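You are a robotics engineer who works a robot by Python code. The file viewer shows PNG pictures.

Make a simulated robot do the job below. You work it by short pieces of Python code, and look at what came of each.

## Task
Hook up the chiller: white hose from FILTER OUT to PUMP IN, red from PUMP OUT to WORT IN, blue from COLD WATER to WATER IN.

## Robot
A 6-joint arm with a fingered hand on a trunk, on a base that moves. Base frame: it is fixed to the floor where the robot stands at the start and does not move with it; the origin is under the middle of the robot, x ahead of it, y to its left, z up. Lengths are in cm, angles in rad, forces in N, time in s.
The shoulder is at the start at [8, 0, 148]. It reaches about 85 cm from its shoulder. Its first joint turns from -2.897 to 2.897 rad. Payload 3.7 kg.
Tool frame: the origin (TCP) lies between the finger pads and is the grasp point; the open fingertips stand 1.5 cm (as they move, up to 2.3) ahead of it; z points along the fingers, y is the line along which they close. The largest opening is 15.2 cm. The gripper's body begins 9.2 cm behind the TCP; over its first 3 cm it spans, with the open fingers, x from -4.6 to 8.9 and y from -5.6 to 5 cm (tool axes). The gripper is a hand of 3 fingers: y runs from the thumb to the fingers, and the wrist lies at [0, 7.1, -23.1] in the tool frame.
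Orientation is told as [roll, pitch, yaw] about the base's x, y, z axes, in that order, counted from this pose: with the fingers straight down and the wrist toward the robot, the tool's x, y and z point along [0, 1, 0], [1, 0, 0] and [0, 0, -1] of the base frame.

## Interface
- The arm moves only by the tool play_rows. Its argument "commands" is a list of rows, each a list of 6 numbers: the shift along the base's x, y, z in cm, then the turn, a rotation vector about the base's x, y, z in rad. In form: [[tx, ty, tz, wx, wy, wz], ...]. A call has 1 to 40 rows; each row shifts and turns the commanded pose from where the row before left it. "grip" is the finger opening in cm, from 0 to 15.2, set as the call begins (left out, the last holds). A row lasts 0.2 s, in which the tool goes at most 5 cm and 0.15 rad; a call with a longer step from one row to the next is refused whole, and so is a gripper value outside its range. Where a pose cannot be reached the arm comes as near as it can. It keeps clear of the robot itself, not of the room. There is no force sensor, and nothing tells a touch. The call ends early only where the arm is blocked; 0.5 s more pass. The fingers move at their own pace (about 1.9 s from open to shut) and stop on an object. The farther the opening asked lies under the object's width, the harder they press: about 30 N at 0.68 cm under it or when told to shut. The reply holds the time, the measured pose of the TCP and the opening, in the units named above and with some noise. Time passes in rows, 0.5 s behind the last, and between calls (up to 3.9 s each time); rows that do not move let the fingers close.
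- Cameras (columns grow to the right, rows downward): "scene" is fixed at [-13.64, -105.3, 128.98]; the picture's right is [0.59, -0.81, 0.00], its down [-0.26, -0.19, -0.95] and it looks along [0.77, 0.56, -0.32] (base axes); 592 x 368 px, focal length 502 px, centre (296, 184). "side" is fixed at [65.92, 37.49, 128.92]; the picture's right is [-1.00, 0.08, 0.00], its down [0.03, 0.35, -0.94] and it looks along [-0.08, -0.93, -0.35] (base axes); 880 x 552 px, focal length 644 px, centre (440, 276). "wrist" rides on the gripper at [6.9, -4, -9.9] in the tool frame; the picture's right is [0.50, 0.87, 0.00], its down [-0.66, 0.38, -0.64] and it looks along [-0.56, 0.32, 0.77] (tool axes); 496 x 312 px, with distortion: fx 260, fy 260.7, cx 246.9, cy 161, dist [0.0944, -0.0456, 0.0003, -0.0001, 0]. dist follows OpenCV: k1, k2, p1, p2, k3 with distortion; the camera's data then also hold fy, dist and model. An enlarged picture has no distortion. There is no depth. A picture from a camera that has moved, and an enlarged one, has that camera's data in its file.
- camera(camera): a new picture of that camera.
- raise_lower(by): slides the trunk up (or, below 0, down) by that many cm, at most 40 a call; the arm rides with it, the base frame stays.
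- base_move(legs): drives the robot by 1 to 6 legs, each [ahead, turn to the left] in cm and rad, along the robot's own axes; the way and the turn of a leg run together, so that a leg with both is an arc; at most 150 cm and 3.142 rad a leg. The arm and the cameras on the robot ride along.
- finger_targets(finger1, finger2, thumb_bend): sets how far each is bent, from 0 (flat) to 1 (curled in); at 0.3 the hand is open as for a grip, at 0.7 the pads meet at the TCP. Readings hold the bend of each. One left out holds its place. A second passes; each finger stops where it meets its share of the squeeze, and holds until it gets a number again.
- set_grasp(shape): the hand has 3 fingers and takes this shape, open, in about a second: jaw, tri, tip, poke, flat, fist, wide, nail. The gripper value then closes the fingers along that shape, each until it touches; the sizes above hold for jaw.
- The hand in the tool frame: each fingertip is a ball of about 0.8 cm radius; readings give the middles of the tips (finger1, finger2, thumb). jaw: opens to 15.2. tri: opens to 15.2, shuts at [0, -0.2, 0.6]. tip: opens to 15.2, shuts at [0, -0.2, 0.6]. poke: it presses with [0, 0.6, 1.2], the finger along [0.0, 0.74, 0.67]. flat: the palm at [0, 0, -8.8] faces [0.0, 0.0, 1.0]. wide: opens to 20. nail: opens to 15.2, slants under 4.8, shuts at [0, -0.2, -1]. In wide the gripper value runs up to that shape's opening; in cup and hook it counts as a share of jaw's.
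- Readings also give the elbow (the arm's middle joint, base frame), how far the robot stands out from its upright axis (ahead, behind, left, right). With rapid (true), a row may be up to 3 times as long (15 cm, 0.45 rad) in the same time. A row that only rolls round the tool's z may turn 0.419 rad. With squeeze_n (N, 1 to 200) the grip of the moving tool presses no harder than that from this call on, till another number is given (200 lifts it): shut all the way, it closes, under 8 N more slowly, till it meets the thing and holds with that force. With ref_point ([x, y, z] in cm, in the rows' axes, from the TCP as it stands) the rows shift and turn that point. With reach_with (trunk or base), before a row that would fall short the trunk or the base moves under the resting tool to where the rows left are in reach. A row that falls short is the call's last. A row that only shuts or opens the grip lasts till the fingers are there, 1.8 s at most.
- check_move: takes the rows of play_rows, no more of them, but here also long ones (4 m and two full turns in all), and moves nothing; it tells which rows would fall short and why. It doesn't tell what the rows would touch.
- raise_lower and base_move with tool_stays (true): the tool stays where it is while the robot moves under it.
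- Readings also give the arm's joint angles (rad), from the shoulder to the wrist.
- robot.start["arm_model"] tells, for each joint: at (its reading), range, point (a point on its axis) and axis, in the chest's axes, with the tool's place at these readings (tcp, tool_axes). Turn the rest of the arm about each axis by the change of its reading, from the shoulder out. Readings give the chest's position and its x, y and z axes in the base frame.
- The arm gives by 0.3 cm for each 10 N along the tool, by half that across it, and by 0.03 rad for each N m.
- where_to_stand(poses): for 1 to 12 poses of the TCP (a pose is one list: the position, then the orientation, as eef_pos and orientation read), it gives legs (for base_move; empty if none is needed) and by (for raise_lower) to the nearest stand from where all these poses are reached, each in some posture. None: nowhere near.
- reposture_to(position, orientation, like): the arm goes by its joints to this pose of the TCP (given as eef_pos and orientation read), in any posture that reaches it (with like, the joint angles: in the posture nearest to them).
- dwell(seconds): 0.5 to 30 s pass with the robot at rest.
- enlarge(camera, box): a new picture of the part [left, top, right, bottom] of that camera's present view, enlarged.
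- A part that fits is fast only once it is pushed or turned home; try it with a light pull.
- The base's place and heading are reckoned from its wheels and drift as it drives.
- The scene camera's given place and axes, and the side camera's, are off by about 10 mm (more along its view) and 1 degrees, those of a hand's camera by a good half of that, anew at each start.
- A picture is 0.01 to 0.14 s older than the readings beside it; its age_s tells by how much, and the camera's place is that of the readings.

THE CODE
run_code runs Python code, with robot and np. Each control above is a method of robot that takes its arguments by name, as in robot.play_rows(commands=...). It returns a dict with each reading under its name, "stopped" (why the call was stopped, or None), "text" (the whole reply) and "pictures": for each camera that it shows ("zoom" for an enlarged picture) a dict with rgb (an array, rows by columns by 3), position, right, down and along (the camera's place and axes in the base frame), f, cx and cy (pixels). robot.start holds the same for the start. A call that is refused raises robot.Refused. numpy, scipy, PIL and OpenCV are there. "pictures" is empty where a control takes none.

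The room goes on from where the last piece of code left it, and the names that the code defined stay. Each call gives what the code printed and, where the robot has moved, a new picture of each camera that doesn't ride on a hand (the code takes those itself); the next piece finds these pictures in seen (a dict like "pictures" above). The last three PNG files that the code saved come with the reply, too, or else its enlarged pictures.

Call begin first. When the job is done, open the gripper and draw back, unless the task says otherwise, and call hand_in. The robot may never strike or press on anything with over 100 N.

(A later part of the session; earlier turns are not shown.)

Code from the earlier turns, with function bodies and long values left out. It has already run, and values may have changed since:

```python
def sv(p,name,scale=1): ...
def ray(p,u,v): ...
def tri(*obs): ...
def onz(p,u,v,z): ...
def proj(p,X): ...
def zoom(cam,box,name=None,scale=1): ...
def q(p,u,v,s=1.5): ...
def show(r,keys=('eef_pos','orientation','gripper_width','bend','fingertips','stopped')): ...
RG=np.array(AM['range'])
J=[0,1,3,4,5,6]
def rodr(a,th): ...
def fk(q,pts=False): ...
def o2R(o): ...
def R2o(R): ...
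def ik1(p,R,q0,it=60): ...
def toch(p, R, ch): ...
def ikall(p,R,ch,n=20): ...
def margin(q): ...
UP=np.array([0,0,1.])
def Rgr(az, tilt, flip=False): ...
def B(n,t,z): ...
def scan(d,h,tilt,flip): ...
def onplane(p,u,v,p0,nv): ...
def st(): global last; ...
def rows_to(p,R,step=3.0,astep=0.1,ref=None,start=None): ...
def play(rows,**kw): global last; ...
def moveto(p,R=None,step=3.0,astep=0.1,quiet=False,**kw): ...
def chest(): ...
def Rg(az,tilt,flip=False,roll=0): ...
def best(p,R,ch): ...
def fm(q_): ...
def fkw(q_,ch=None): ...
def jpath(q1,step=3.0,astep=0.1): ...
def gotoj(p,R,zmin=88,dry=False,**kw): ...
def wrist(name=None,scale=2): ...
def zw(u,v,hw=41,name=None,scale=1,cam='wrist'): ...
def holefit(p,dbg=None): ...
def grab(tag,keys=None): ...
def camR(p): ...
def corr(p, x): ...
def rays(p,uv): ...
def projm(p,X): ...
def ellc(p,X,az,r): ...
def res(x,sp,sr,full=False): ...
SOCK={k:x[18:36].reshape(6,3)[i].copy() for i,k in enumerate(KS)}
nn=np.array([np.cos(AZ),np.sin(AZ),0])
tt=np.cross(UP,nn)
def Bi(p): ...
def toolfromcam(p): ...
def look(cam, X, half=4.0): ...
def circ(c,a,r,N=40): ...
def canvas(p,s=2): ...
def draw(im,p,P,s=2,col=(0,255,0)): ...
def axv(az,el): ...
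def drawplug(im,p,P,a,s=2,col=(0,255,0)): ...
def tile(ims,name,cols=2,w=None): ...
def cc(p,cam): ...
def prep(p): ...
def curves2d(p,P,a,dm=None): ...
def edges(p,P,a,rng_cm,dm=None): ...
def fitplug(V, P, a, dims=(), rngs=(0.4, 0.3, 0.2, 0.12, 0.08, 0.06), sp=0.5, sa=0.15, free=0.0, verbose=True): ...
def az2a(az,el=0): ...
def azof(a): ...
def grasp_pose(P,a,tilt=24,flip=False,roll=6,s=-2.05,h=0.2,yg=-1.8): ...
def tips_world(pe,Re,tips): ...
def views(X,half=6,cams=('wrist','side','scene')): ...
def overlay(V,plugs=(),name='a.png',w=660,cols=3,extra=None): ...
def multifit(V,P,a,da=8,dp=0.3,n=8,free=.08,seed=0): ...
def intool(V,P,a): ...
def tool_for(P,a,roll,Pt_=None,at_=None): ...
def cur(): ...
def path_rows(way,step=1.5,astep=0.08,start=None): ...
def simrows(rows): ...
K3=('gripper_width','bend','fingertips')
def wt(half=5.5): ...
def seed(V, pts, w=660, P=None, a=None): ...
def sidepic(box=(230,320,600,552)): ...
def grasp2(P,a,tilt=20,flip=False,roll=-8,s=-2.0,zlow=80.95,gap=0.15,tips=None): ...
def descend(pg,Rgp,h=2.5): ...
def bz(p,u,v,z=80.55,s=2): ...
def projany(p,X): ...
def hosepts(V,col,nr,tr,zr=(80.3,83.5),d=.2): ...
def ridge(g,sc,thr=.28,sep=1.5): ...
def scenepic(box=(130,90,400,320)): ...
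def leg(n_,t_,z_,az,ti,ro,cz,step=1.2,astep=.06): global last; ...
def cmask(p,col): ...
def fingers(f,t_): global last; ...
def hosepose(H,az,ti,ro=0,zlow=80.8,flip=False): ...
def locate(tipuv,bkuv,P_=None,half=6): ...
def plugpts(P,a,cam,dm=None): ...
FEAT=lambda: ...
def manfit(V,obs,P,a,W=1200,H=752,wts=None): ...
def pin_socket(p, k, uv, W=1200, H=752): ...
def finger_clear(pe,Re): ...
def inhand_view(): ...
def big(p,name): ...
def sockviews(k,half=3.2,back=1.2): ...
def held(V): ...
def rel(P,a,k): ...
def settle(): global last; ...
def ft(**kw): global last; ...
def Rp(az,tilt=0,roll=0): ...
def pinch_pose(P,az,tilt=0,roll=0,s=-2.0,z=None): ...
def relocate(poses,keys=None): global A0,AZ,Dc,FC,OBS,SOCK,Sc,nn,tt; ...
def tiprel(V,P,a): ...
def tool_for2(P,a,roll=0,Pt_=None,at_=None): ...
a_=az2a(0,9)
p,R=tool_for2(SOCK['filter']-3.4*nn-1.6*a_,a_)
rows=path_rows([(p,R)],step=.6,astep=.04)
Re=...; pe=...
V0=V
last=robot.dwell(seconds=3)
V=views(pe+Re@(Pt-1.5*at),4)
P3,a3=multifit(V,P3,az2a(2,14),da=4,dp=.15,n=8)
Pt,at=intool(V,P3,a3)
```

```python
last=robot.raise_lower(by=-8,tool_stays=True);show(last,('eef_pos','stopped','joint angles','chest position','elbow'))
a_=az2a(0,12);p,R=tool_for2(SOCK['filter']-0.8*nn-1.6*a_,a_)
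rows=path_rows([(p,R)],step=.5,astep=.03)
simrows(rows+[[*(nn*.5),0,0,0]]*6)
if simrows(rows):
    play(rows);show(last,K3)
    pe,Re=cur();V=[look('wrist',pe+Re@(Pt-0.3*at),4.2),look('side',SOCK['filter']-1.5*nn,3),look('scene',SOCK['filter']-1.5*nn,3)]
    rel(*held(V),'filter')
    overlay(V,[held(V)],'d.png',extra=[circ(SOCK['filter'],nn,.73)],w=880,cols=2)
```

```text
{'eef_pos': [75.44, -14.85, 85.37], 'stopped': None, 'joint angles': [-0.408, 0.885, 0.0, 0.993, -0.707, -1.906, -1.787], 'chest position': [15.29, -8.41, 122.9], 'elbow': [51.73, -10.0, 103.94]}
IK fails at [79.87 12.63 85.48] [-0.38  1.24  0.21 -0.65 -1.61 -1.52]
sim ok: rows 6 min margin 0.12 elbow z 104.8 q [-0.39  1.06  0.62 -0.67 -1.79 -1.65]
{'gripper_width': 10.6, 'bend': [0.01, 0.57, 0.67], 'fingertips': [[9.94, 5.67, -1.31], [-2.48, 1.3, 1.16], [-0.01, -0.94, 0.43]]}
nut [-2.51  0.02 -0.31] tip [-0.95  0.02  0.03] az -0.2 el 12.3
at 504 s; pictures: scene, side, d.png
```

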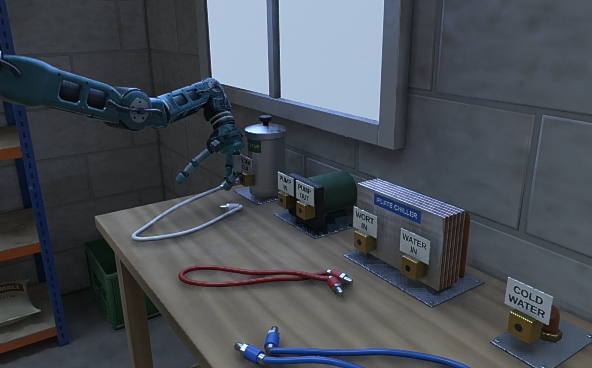

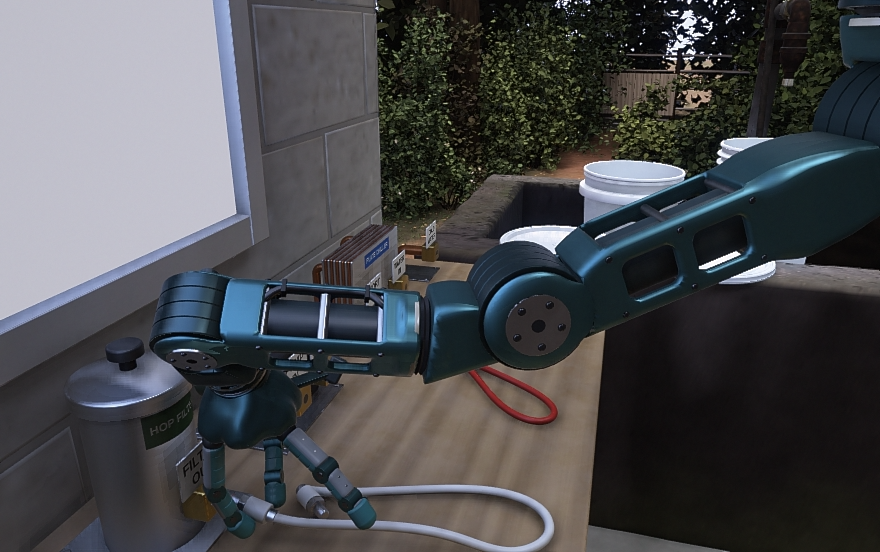

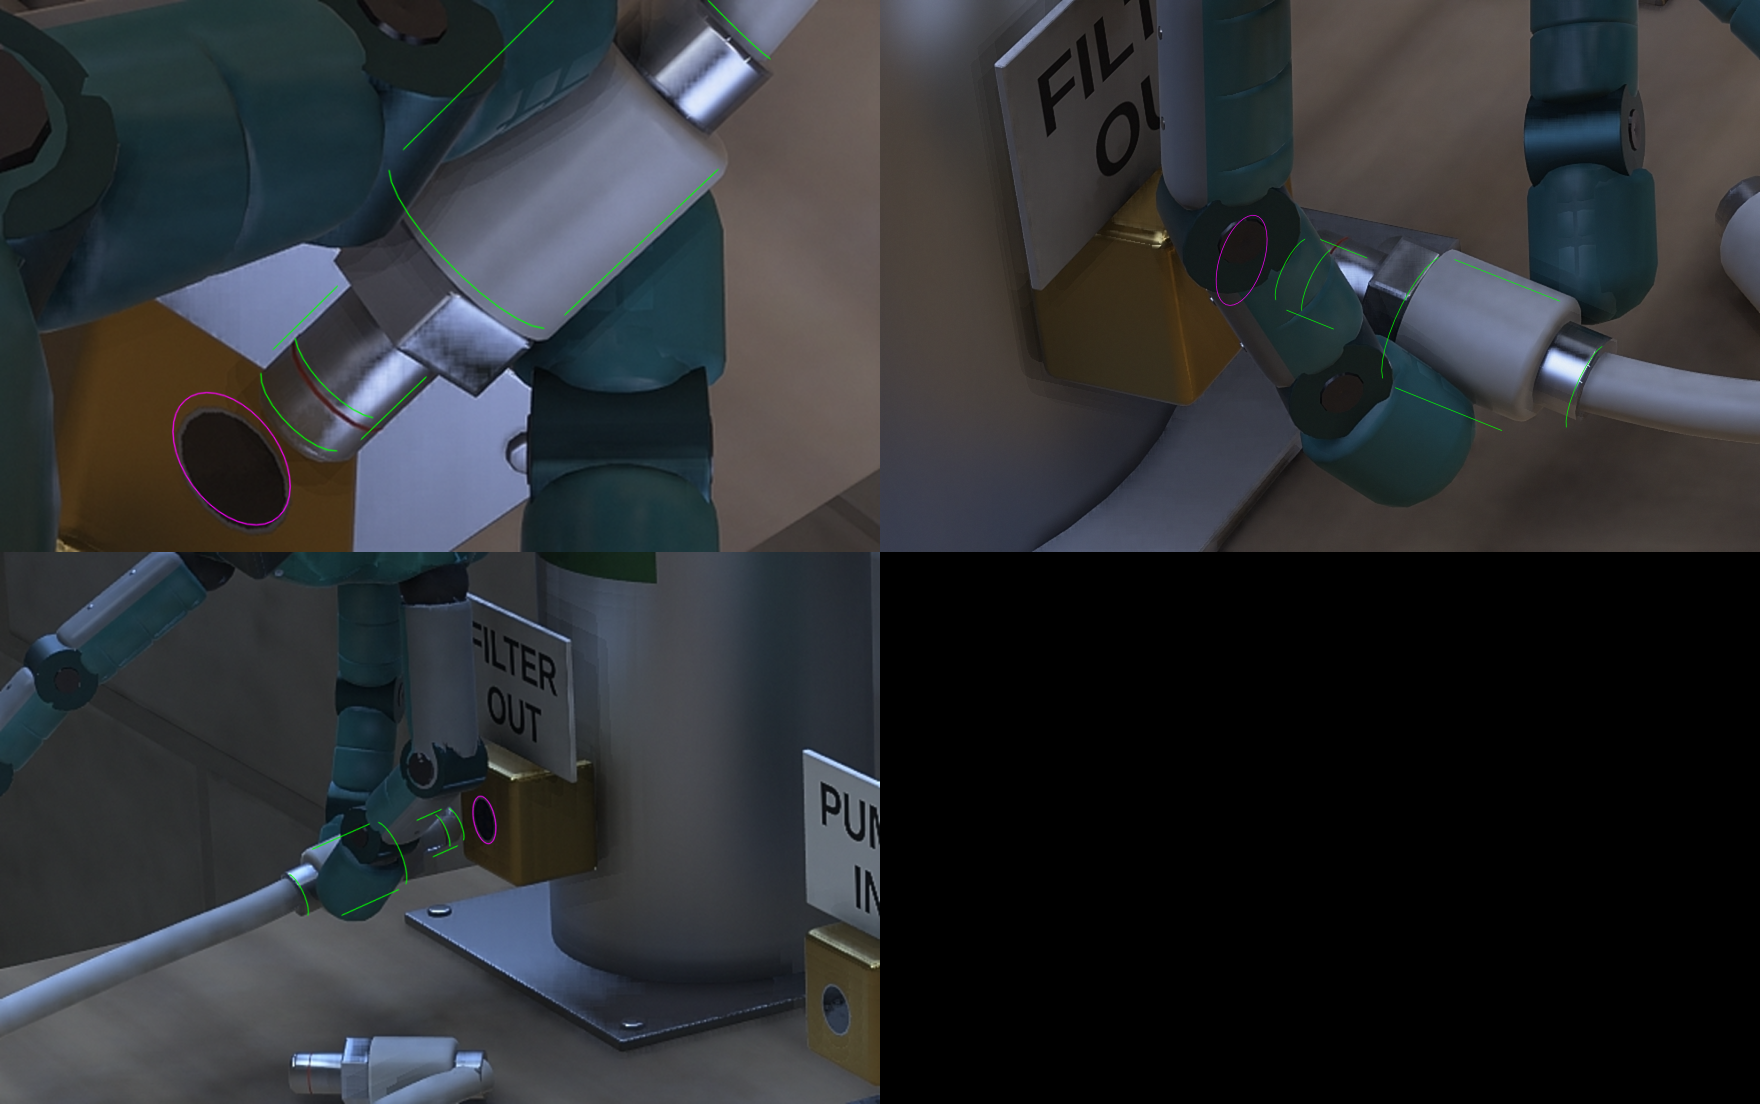

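```python
pe,Re=cur()
print('wrist',Bi(pe+Re@np.array([0,7.1,-23.1])),'tcp',Bi(pe),'cam',Bi(pe+Re@np.array([6.9,-4,-9.9])), 'z axis',Bi(Re[:,2]))
for ro in (0,-6,-12):
    a_=az2a(0,12);p,R=tool_for2(SOCK['filter']+0.5*nn-1.6*a_,a_,ro)
    print(ro,end=' ');simrows(path_rows([(p,R)],step=.5,astep=.03,start=(pe,Re)))
tile([scenepic((170,70,310,200)),sidepic((60,260,360,552))],'a.png',cols=2,w=880)
```

```text
wrist [ 78.69  19.3  108.68] tcp [78.31 12.59 85.47] cam [74.09  6.65 95.89] z axis [-0.11  0.   -0.99]
0 IK fails at [79.86 12.59 85.5 ] [-0.38  1.14  0.44 -0.66 -1.7  -1.6 ]
-6 IK fails at [79.13 12.65 85.54] [-0.4   1.19  0.32 -0.7  -1.68 -1.54]
-12 IK fails at [78.95 12.68 85.56] [-0.41  1.23  0.21 -0.71 -1.65 -1.49]
at 504 s; pictures: a.png
```

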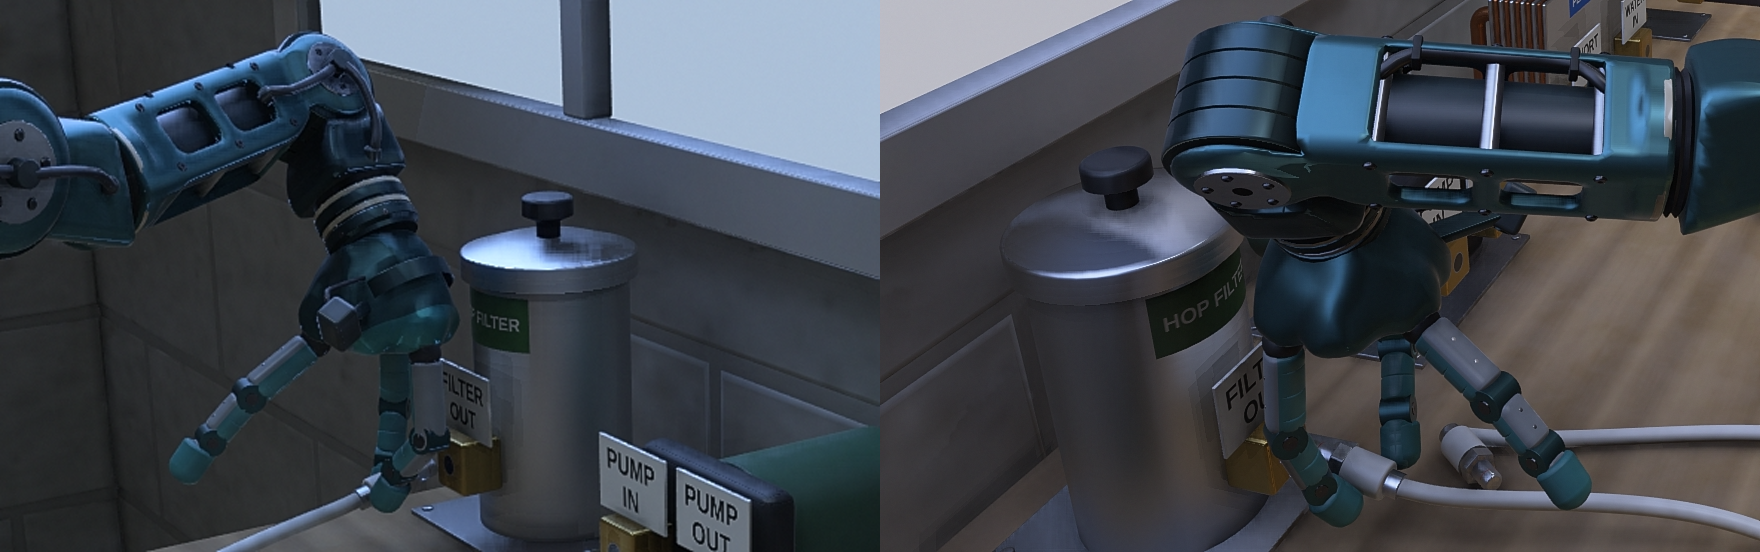

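```python
ch=chest()
def qq(p,R,ch):
    q_,ok=ik1(*toch(p,R,ch),np.array(last['joint angles']))
    return '%.2f/e%.2f'%(margin(q_),q_[3]) if ok else '   -     '
for el in (12,16,22):
  for ro in (-8,0,8,16):
    a_=az2a(0,el);p,R=tool_for2(SOCK['filter']+(0.5 if el<20 else 1.7)*nn-1.6*a_,a_,ro)
    print(el,ro,[qq(p,R,(ch[0],ch[1],ch[2],cz)) for cz in (115,119,123,127,131)])
print(RG[J]);print(last['stands out'],last['robot x, y, heading'])
```

```text
12 -8 ['   -     ', '   -     ', '   -     ', '   -     ', '   -     ']
12 0 ['0.11/e0.65', '0.21/e0.54', '   -     ', '   -     ', '   -     ']
12 8 ['0.08/e0.82', '0.17/e0.76', '0.29/e0.64', '0.35/e0.39', '   -     ']
12 16 ['0.08/e0.93', '0.17/e0.88', '0.28/e0.79', '0.42/e0.63', '   -     ']
16 -8 ['0.11/e0.61', '0.21/e0.46', '   -     ', '   -     ', '   -     ']
16 0 ['0.08/e0.84', '0.16/e0.76', '0.27/e0.64', '0.32/e0.35', '   -     ']
16 8 ['0.07/e0.98', '0.16/e0.92', '0.26/e0.83', '0.38/e0.69', '0.36/e0.40']
16 16 ['0.08/e1.07', '0.16/e1.02', '0.27/e0.94', '0.39/e0.83', '0.54/e0.64']
22 -8 ['0.14/e0.73', '0.22/e0.63', '0.35/e0.39', '   -     ', '   -     ']
22 0 ['0.13/e0.94', '0.21/e0.87', '0.30/e0.76', '0.43/e0.58', '   -     ']
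22 8 ['0.13/e1.07', '0.21/e1.01', '0.31/e0.93', '0.42/e0.80', '0.56/e0.59']
22 16 ['0.14/e1.15', '0.23/e1.10', '0.33/e1.03', '0.45/e0.92', '0.59/e0.75']
[[-2.86  2.86]
 [-1.15  2.16]
 [ 0.03  2.57]
 [-2.86  2.86]
 [-2.01  0.96]
 [-3.    3.  ]]
[67.6, 26.8, 30.4, 30.4] [15.11, -8.33, -0.36]
at 504 s; pictures: none, as the robot has not moved
```

```python
a_=az2a(0,13);p,R=tool_for2(SOCK['filter']-0.7*nn-1.6*a_,a_,10)
rows=path_rows([(p,R)],step=.5,astep=.03)
if simrows(rows):
    play(rows);show(last,K3)
    pe,Re=cur();V=[look('wrist',pe+Re@(Pt-0.6*at),4.6),look('side',SOCK['filter']-2*nn,3),look('scene',SOCK['filter']-1.5*nn,3)]
    rel(*held(V),'filter')
    big(V[0],'a.png');big(V[1],'b.png');big(V[2],'c.png')
```

```text
sim ok: rows 6 min margin 0.21 elbow z 106.2 q [-0.32  0.96  0.86 -0.52 -1.8  -1.76]
{'gripper_width': 10.59, 'bend': [0.01, 0.57, 0.67], 'fingertips': [[9.94, 5.67, -1.31], [-2.48, 1.3, 1.16], [-0.01, -0.94, 0.43]]}
nut [-2.07  0.08 -0.47] tip [-0.51  0.08 -0.12] az 0.2 el 12.7
at 506 s; pictures: scene, side, a.png, b.png, c.png
```

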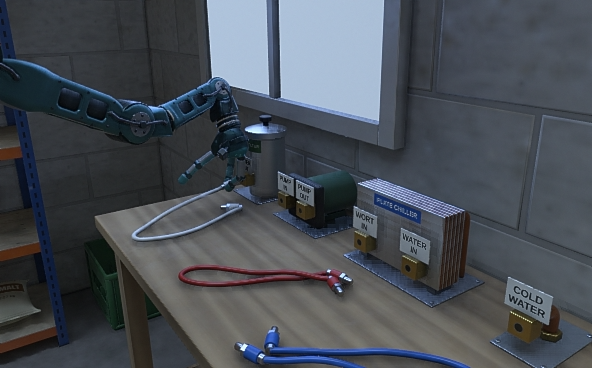

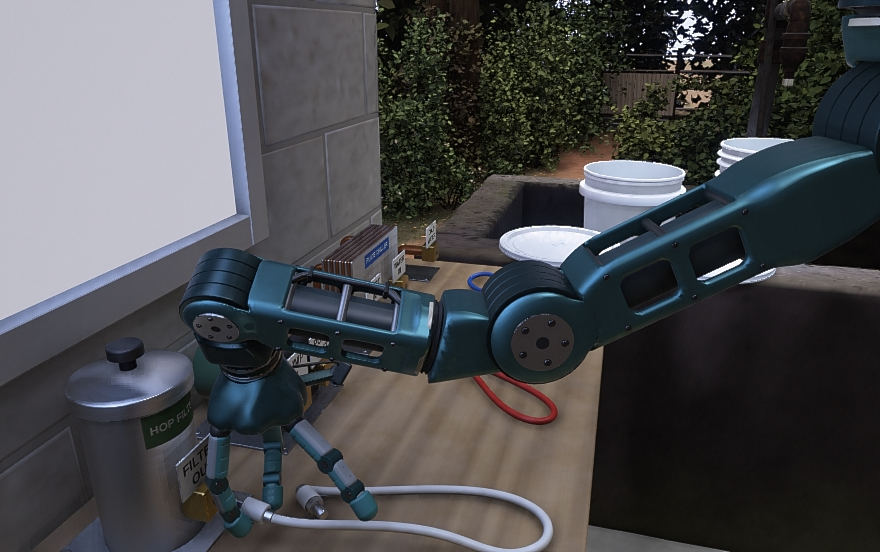

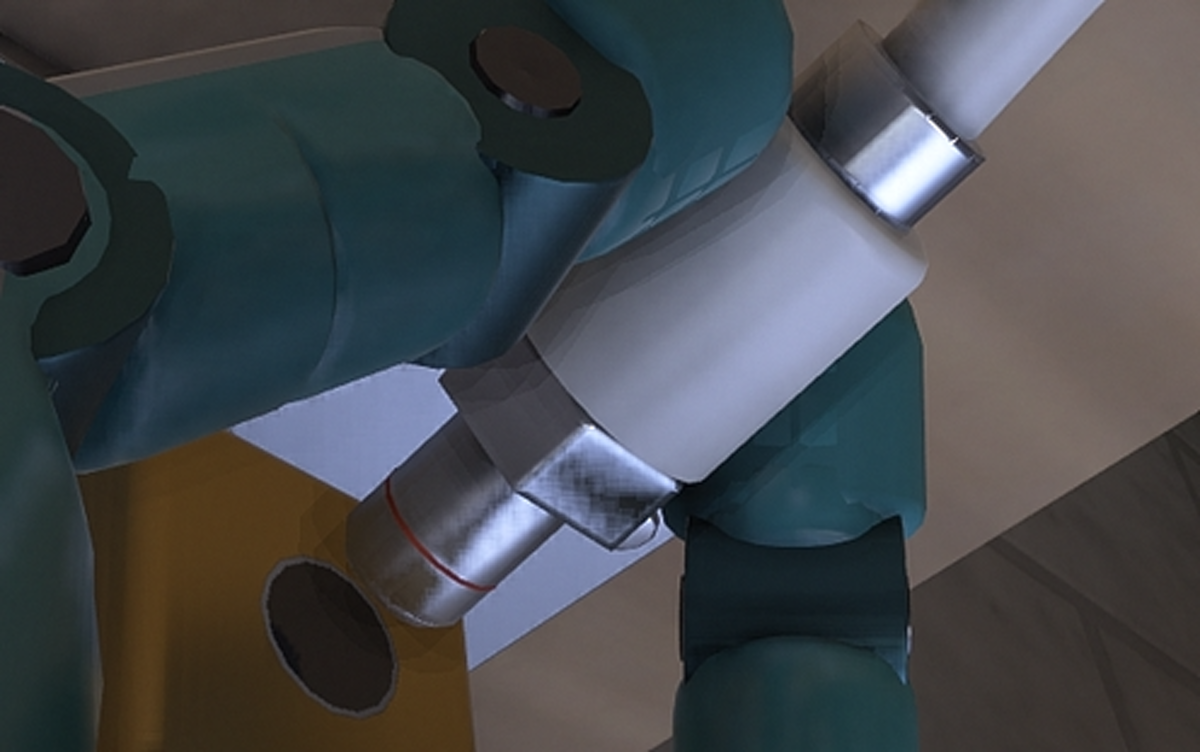

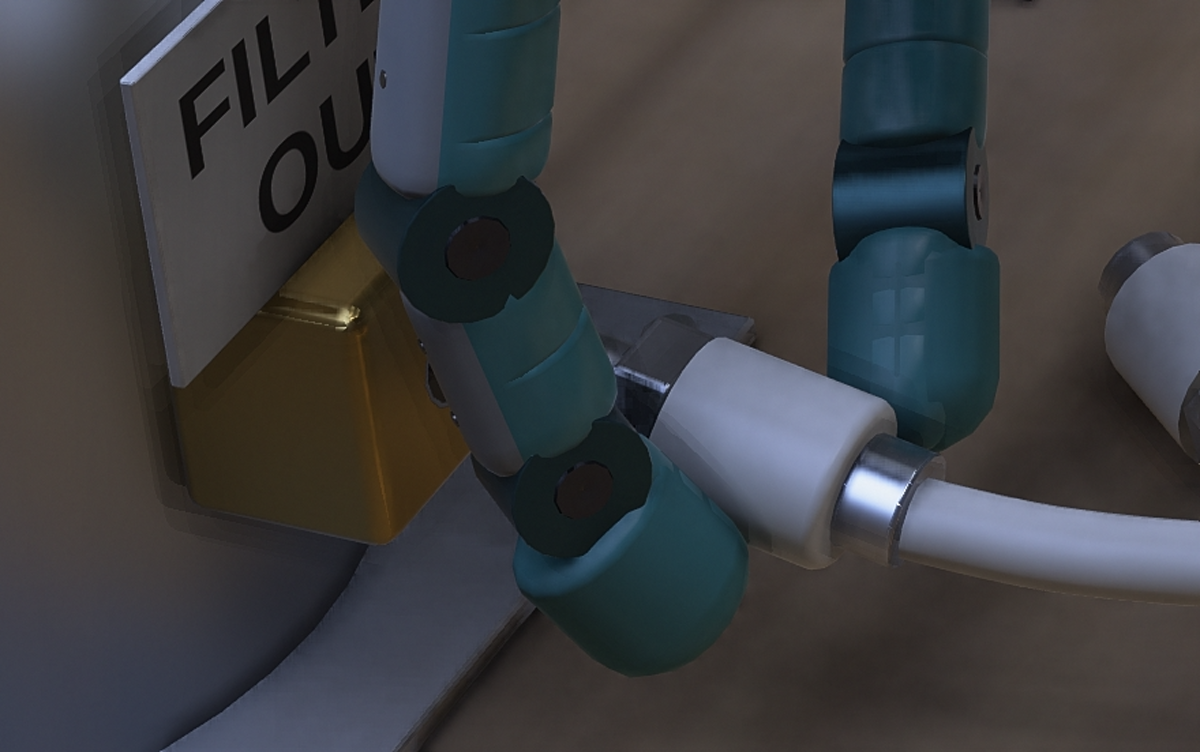

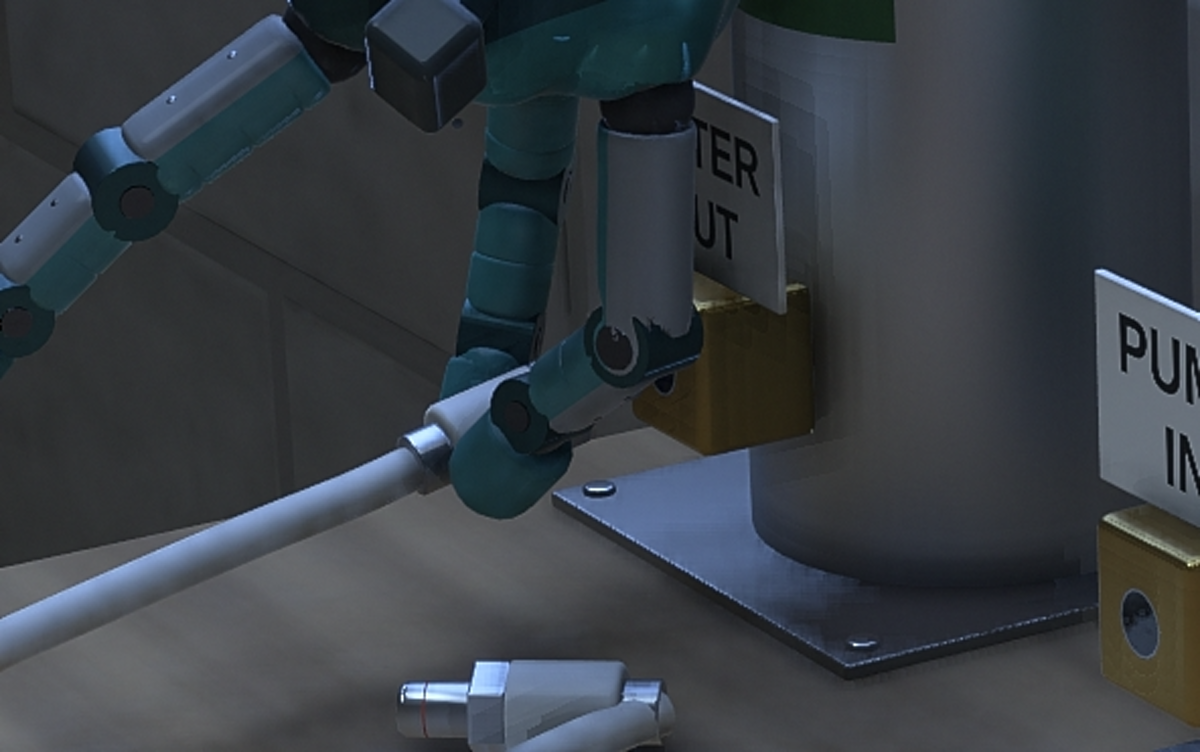

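```python
pin_socket(V[0],'filter',(330,636))
obs=[(0,'S',[(720,465),(820,375),(905,298)]),(0,'F',[(800,85),(850,30),(915,225),(980,165)]),(0,'Pn',[(452,417),(395,468),(490,598),(555,533)]),(0,'ring',[(388,485),(410,538),(455,578),(490,589)]),(0,'fb',[(866,25),(925,110),(980,155)]),(0,'sf',[(528,337),(592,420),(672,476)]),(0,'fj',[(793,120),(845,185),(900,228)]),
(1,'S',[(730,338),(800,364),(875,395),(760,545),(810,568)]),(1,'F',[(890,436),(935,453),(845,545),(885,565)]),(1,'sf',[(712,341),(675,385),(652,432)]),(1,'fb',[(930,462),(903,510),(892,555)]),(1,'fj',[(872,440),(843,485),(832,530)]),
(2,'S',[(440,402),(520,368)]),(2,'F',[(408,435),(428,425)]),(2,'fb',[(405,442),(420,458),(426,485)])]
for w in ([1,0,0],[1,1,0],[1,1,1]):
    P3,a3=manfit(V,obs,*held(V),wts=w);rel(P3,a3,'filter')
overlay(V,[(P3,a3)],'b.png',extra=[circ(SOCK['filter'],nn,.73)],w=880,cols=2)
```

```text
socket off cm [-0.11  0.2 ]
man [81.84 13.47 85.08] az -1.1 el 11.9 rms 0.016 [0.023, 0.0, 0.0]
nut [-2.11  0.15 -0.59] tip [-0.55  0.12 -0.26] az -1.1 el 11.9
man [81.66 13.27 85.28] az 0.7 el 10.7 rms 0.037 [0.044, 0.041, 0.0]
nut [-2.29 -0.05 -0.39] tip [-0.72 -0.04 -0.09] az 0.7 el 10.7
man [81.65 13.25 85.3 ] az 0.2 el 11.0 rms 0.043 [0.048, 0.037, 0.051]
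nut [-2.3  -0.07 -0.37] tip [-0.73 -0.06 -0.07] az 0.2 el 11.0
at 506 s; pictures: b.png
```

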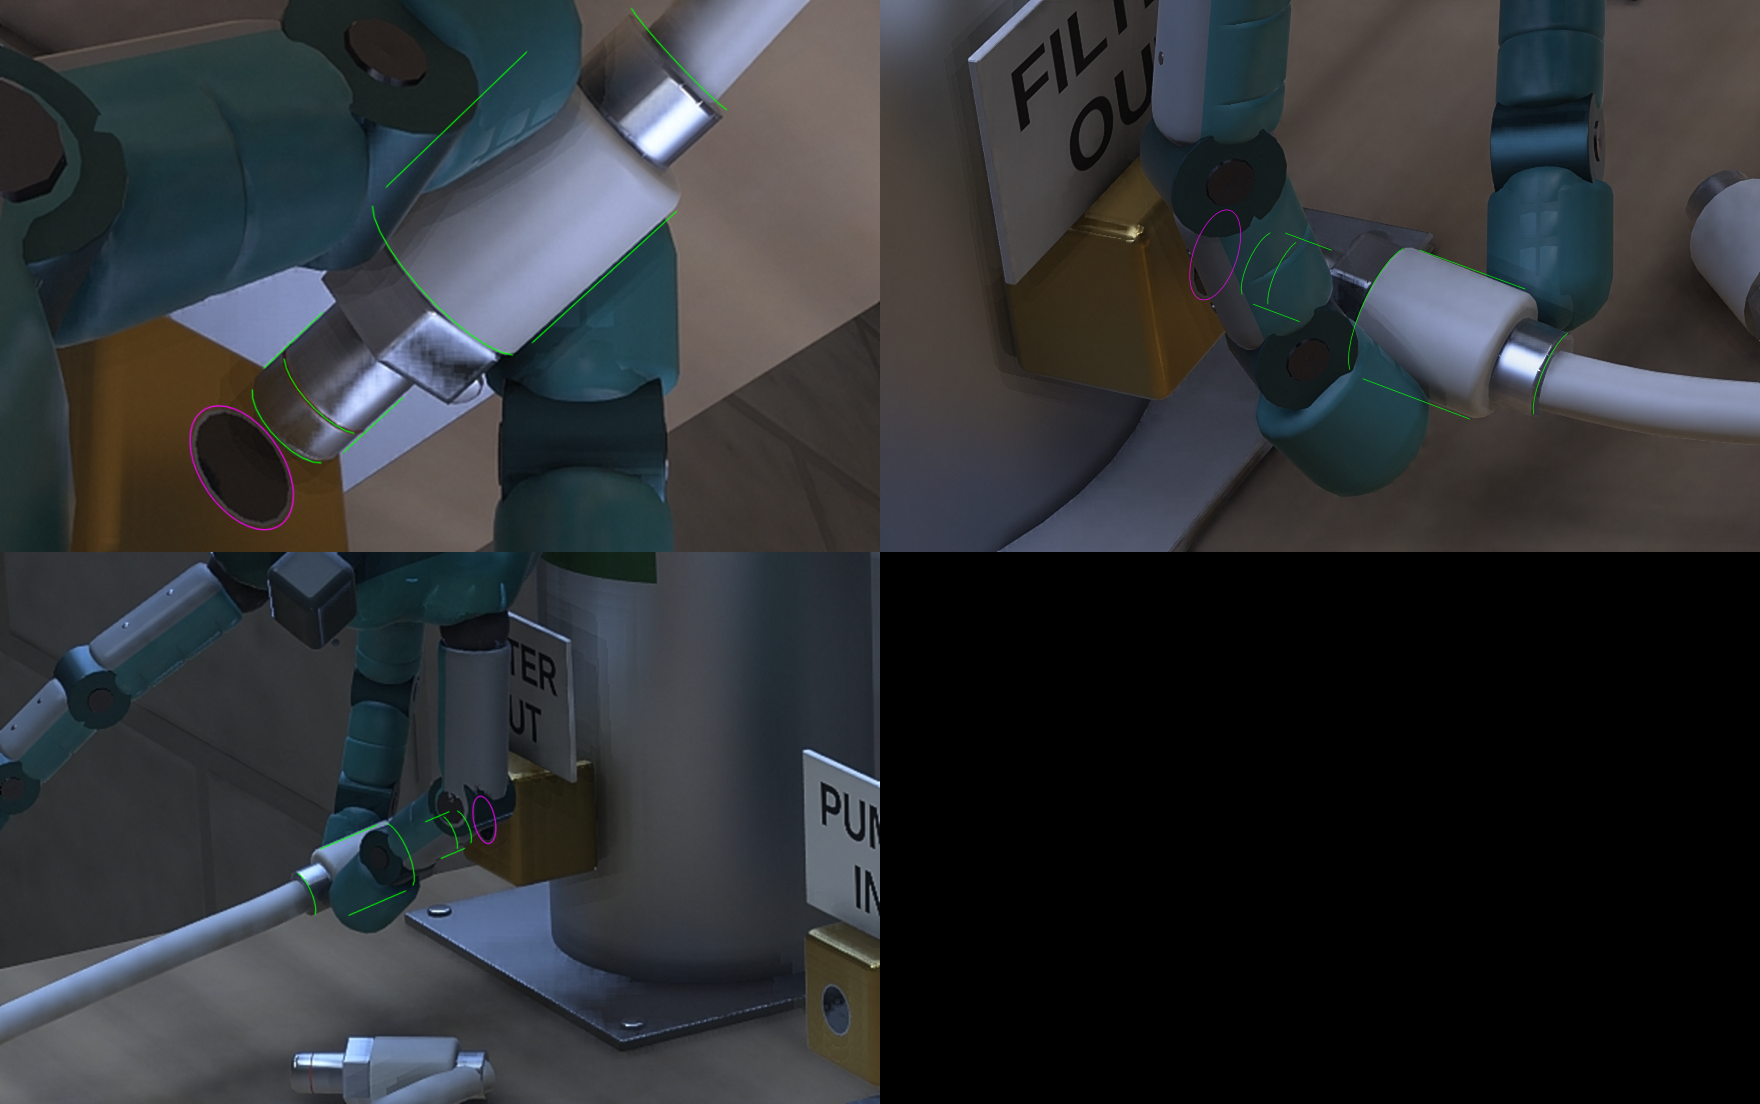

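```python
Pt,at=intool(V,P3,a3)
def nud(n_=0,t_=0,z_=0,N=4,w=(0,0,0),**kw):
    d=n_*nn+t_*tt+z_*UP;w=np.array(w,float)
    play([[*(d/N),*(w/N)]]*N,**kw)
def sv3(k,name='d.png',ov=True):
    pe,Re=cur();V=[look('wrist',0.5*(pe+Re@(Pt-1.0*at)+SOCK[k]-1.0*nn),4.6),look('side',SOCK[k]-2*nn,3),look('scene',SOCK[k]-1.5*nn,3)]
    rel(*held(V),k);show(last,K3)
    overlay(V,[held(V)] if ov else [],name,w=880,cols=2);return V
nud(0.3,0.05,0.08,2);nud(0.85,0,0.03,5)
V=sv3('filter',ov=False)
```

```text
in tool [-2.93 -0.28 -0.33] [-0.908, -0.3, -0.291]
nut [-1.24 -0.09 -0.1 ] tip [ 0.34 -0.09  0.2 ] az 0.1 el 11.0
{'gripper_width': 10.59, 'bend': [0.01, 0.57, 0.67], 'fingertips': [[9.94, 5.67, -1.31], [-2.48, 1.3, 1.16], [-0.01, -0.94, 0.43]]}
at 508 s; pictures: scene, side, d.png
```

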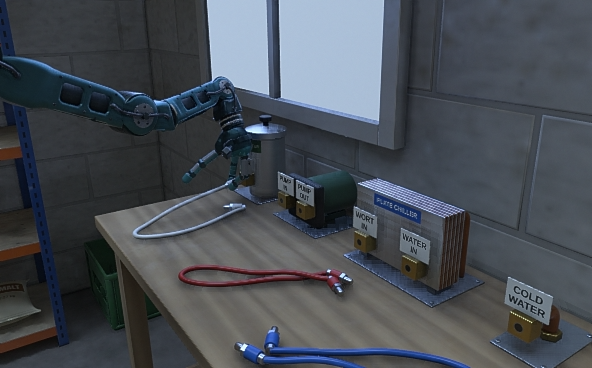

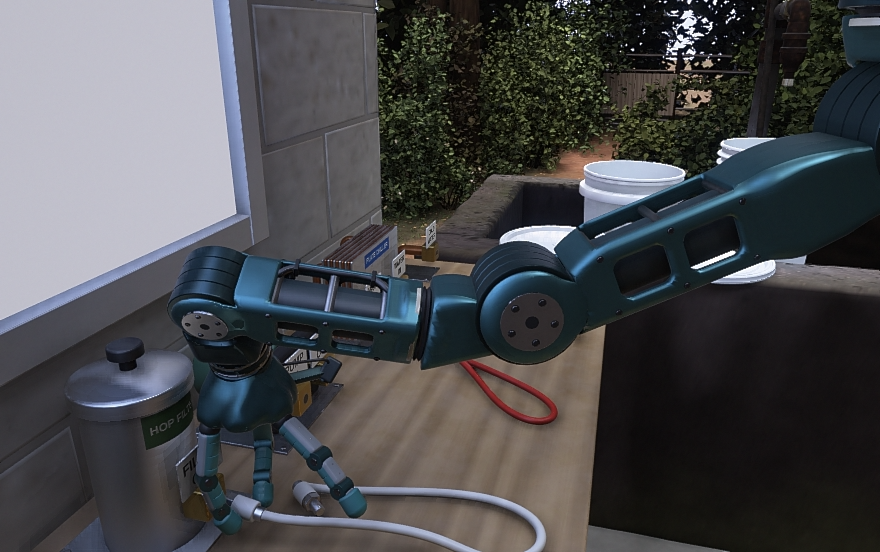

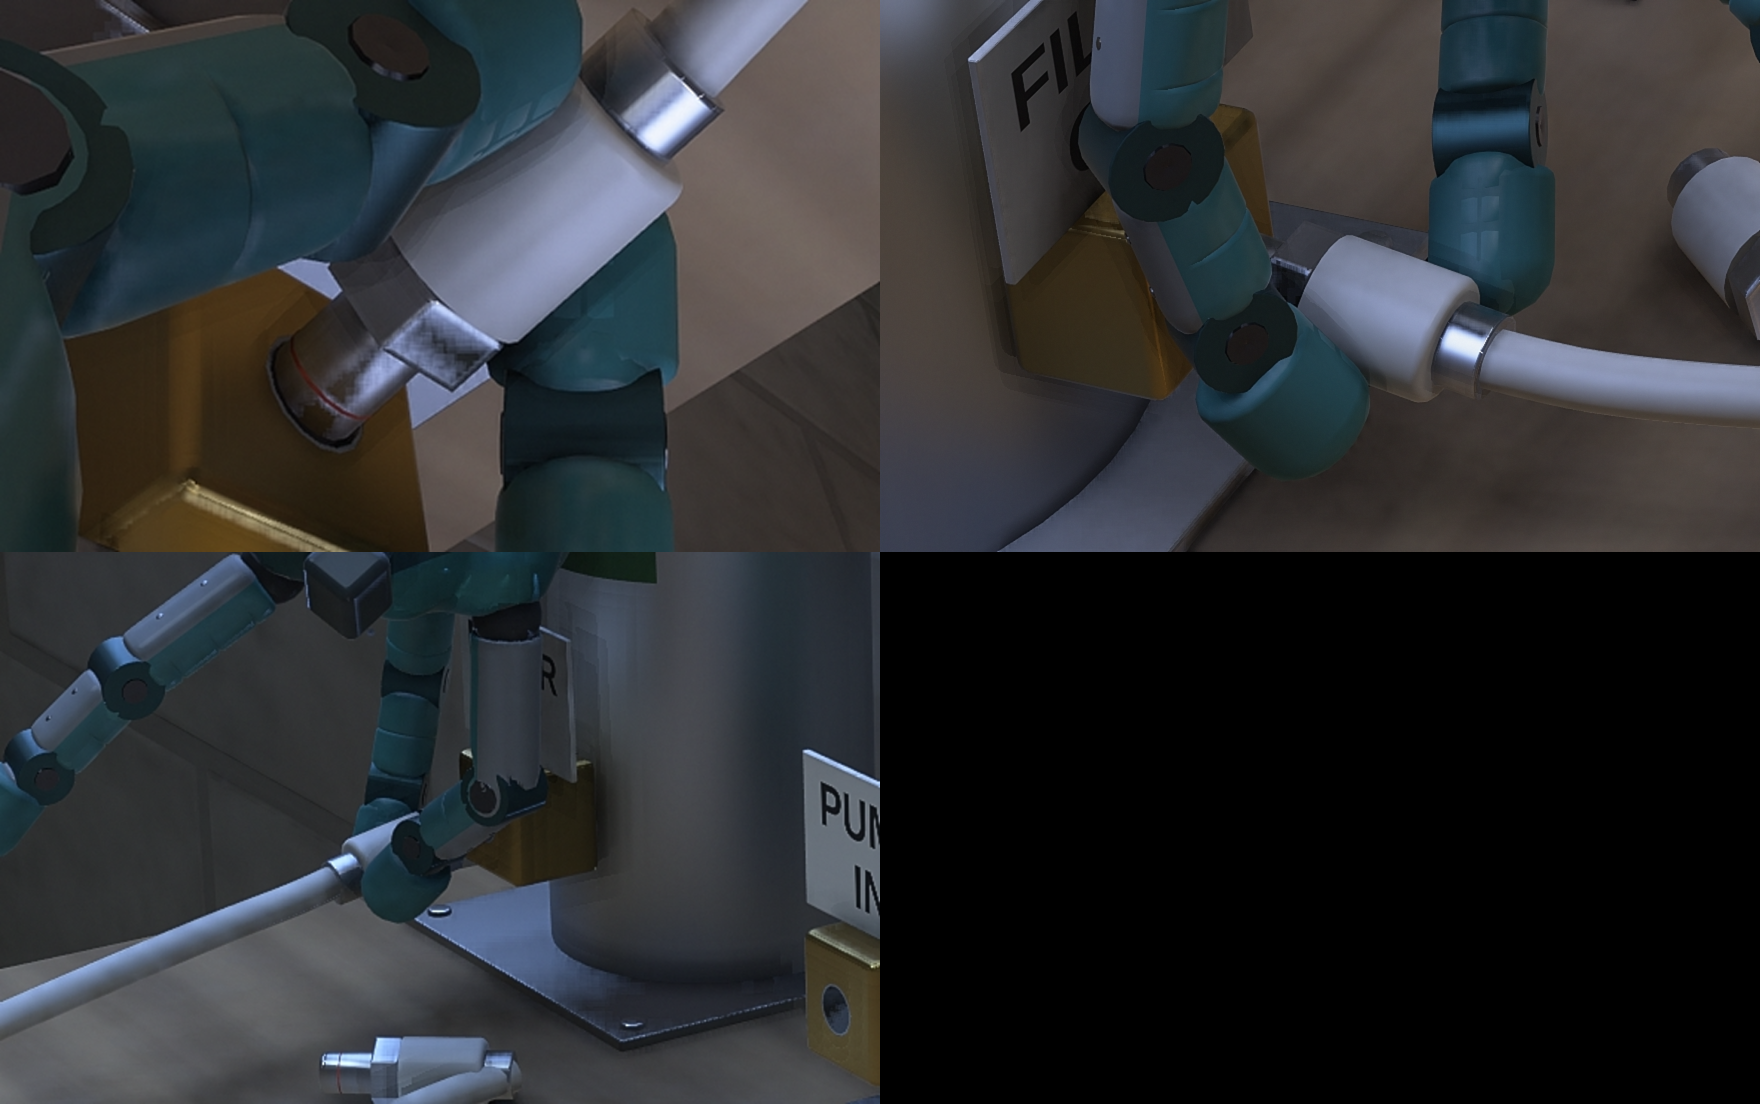

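```python
nud(0.15,0.0,0.3,3);nud(0.35,0,0.18,3)
V=sv3('filter',ov=False)
```

```text
nut [-0.81 -0.06  0.22] tip [ 0.76 -0.05  0.52] az 0.3 el 11.0
{'gripper_width': 10.59, 'bend': [0.01, 0.58, 0.67], 'fingertips': [[9.94, 5.67, -1.31], [-2.38, 1.28, 1.24], [-0.01, -0.94, 0.43]]}
at 510 s; pictures: scene, side, d.png
```

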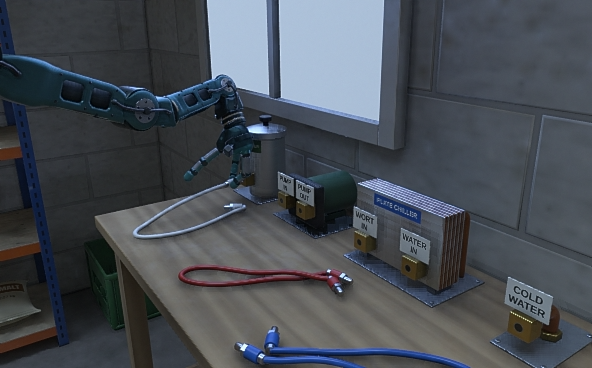

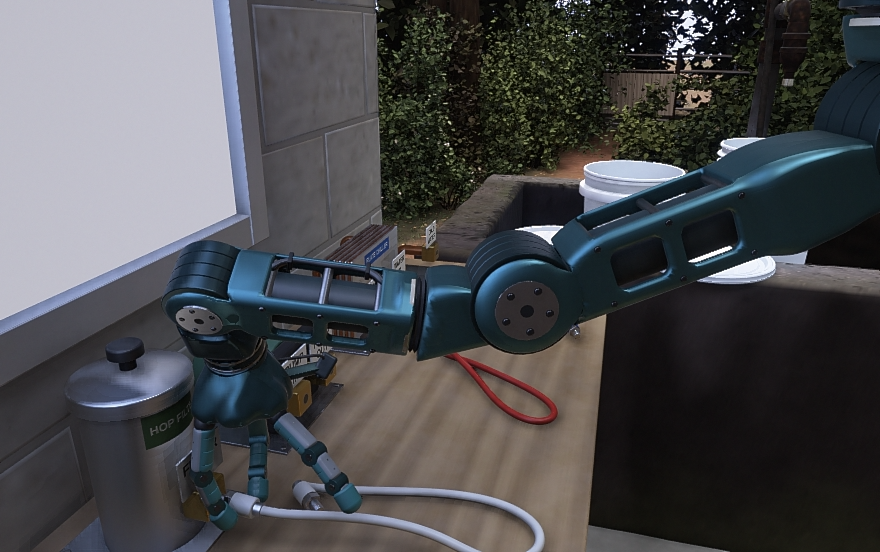

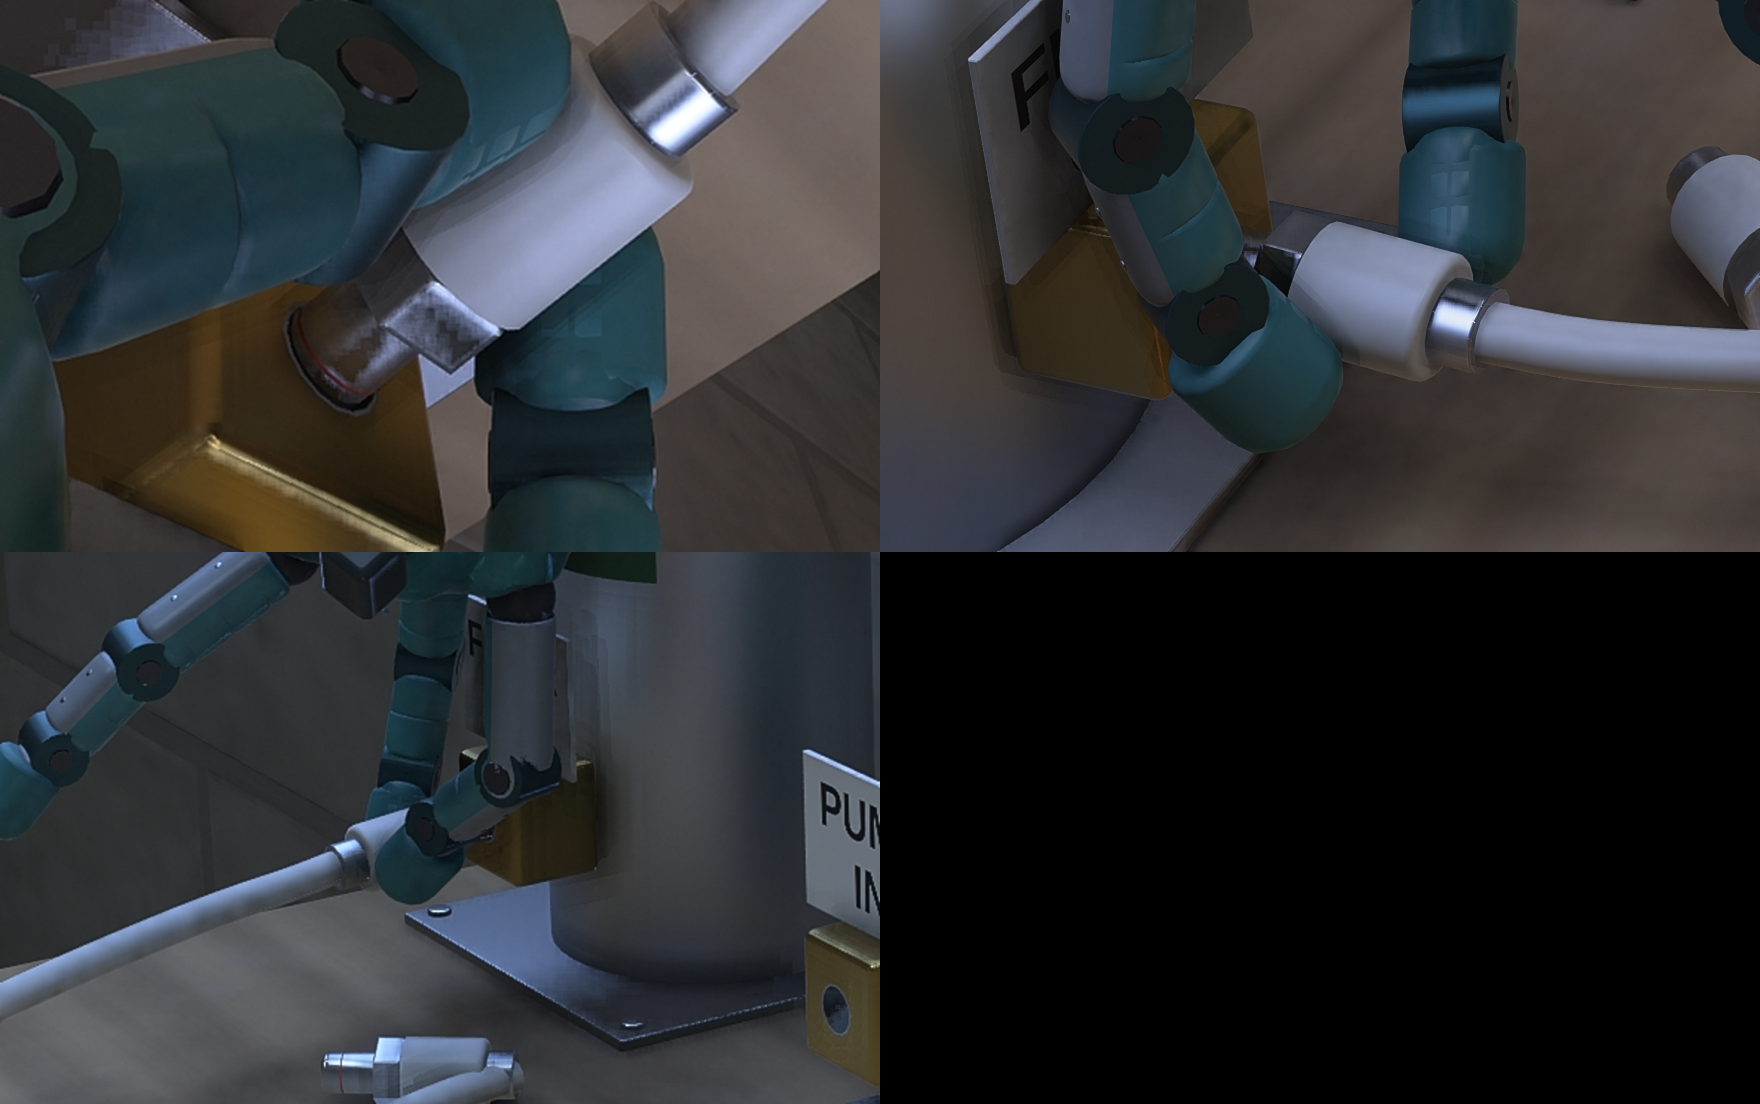

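```python
P3,a3=multifit(V,SOCK['filter']-1.15*nn,az2a(0,2),da=3,dp=.1,n=6);rel(P3,a3,'filter');tiprel(V,P3,a3)
overlay(V,[(P3,a3)],'d.png',extra=[circ(SOCK['filter'],nn,.73)],w=880,cols=2)
big(look('wrist',SOCK['filter']-1*nn,2.5),'a.png')
```

```text
score 75.5 P [82.91 13.31 85.55] az 3.2 el 3.3 n [45, 32, 26] off [-0.03, 0.02, 0.06, 0.15, 0.09, -0.1] {}
nut [-1.04 -0.01 -0.12] tip [ 0.55  0.08 -0.03] az 3.2 el 3.3
  s -13.47 lat 1.37 up 3.77  r 4.01
  s -0.97 lat 1.49 up -0.83  r 1.70
  s -2.45 lat -1.46 up -0.27  r 1.48
at 510 s; pictures: d.png, a.png
```

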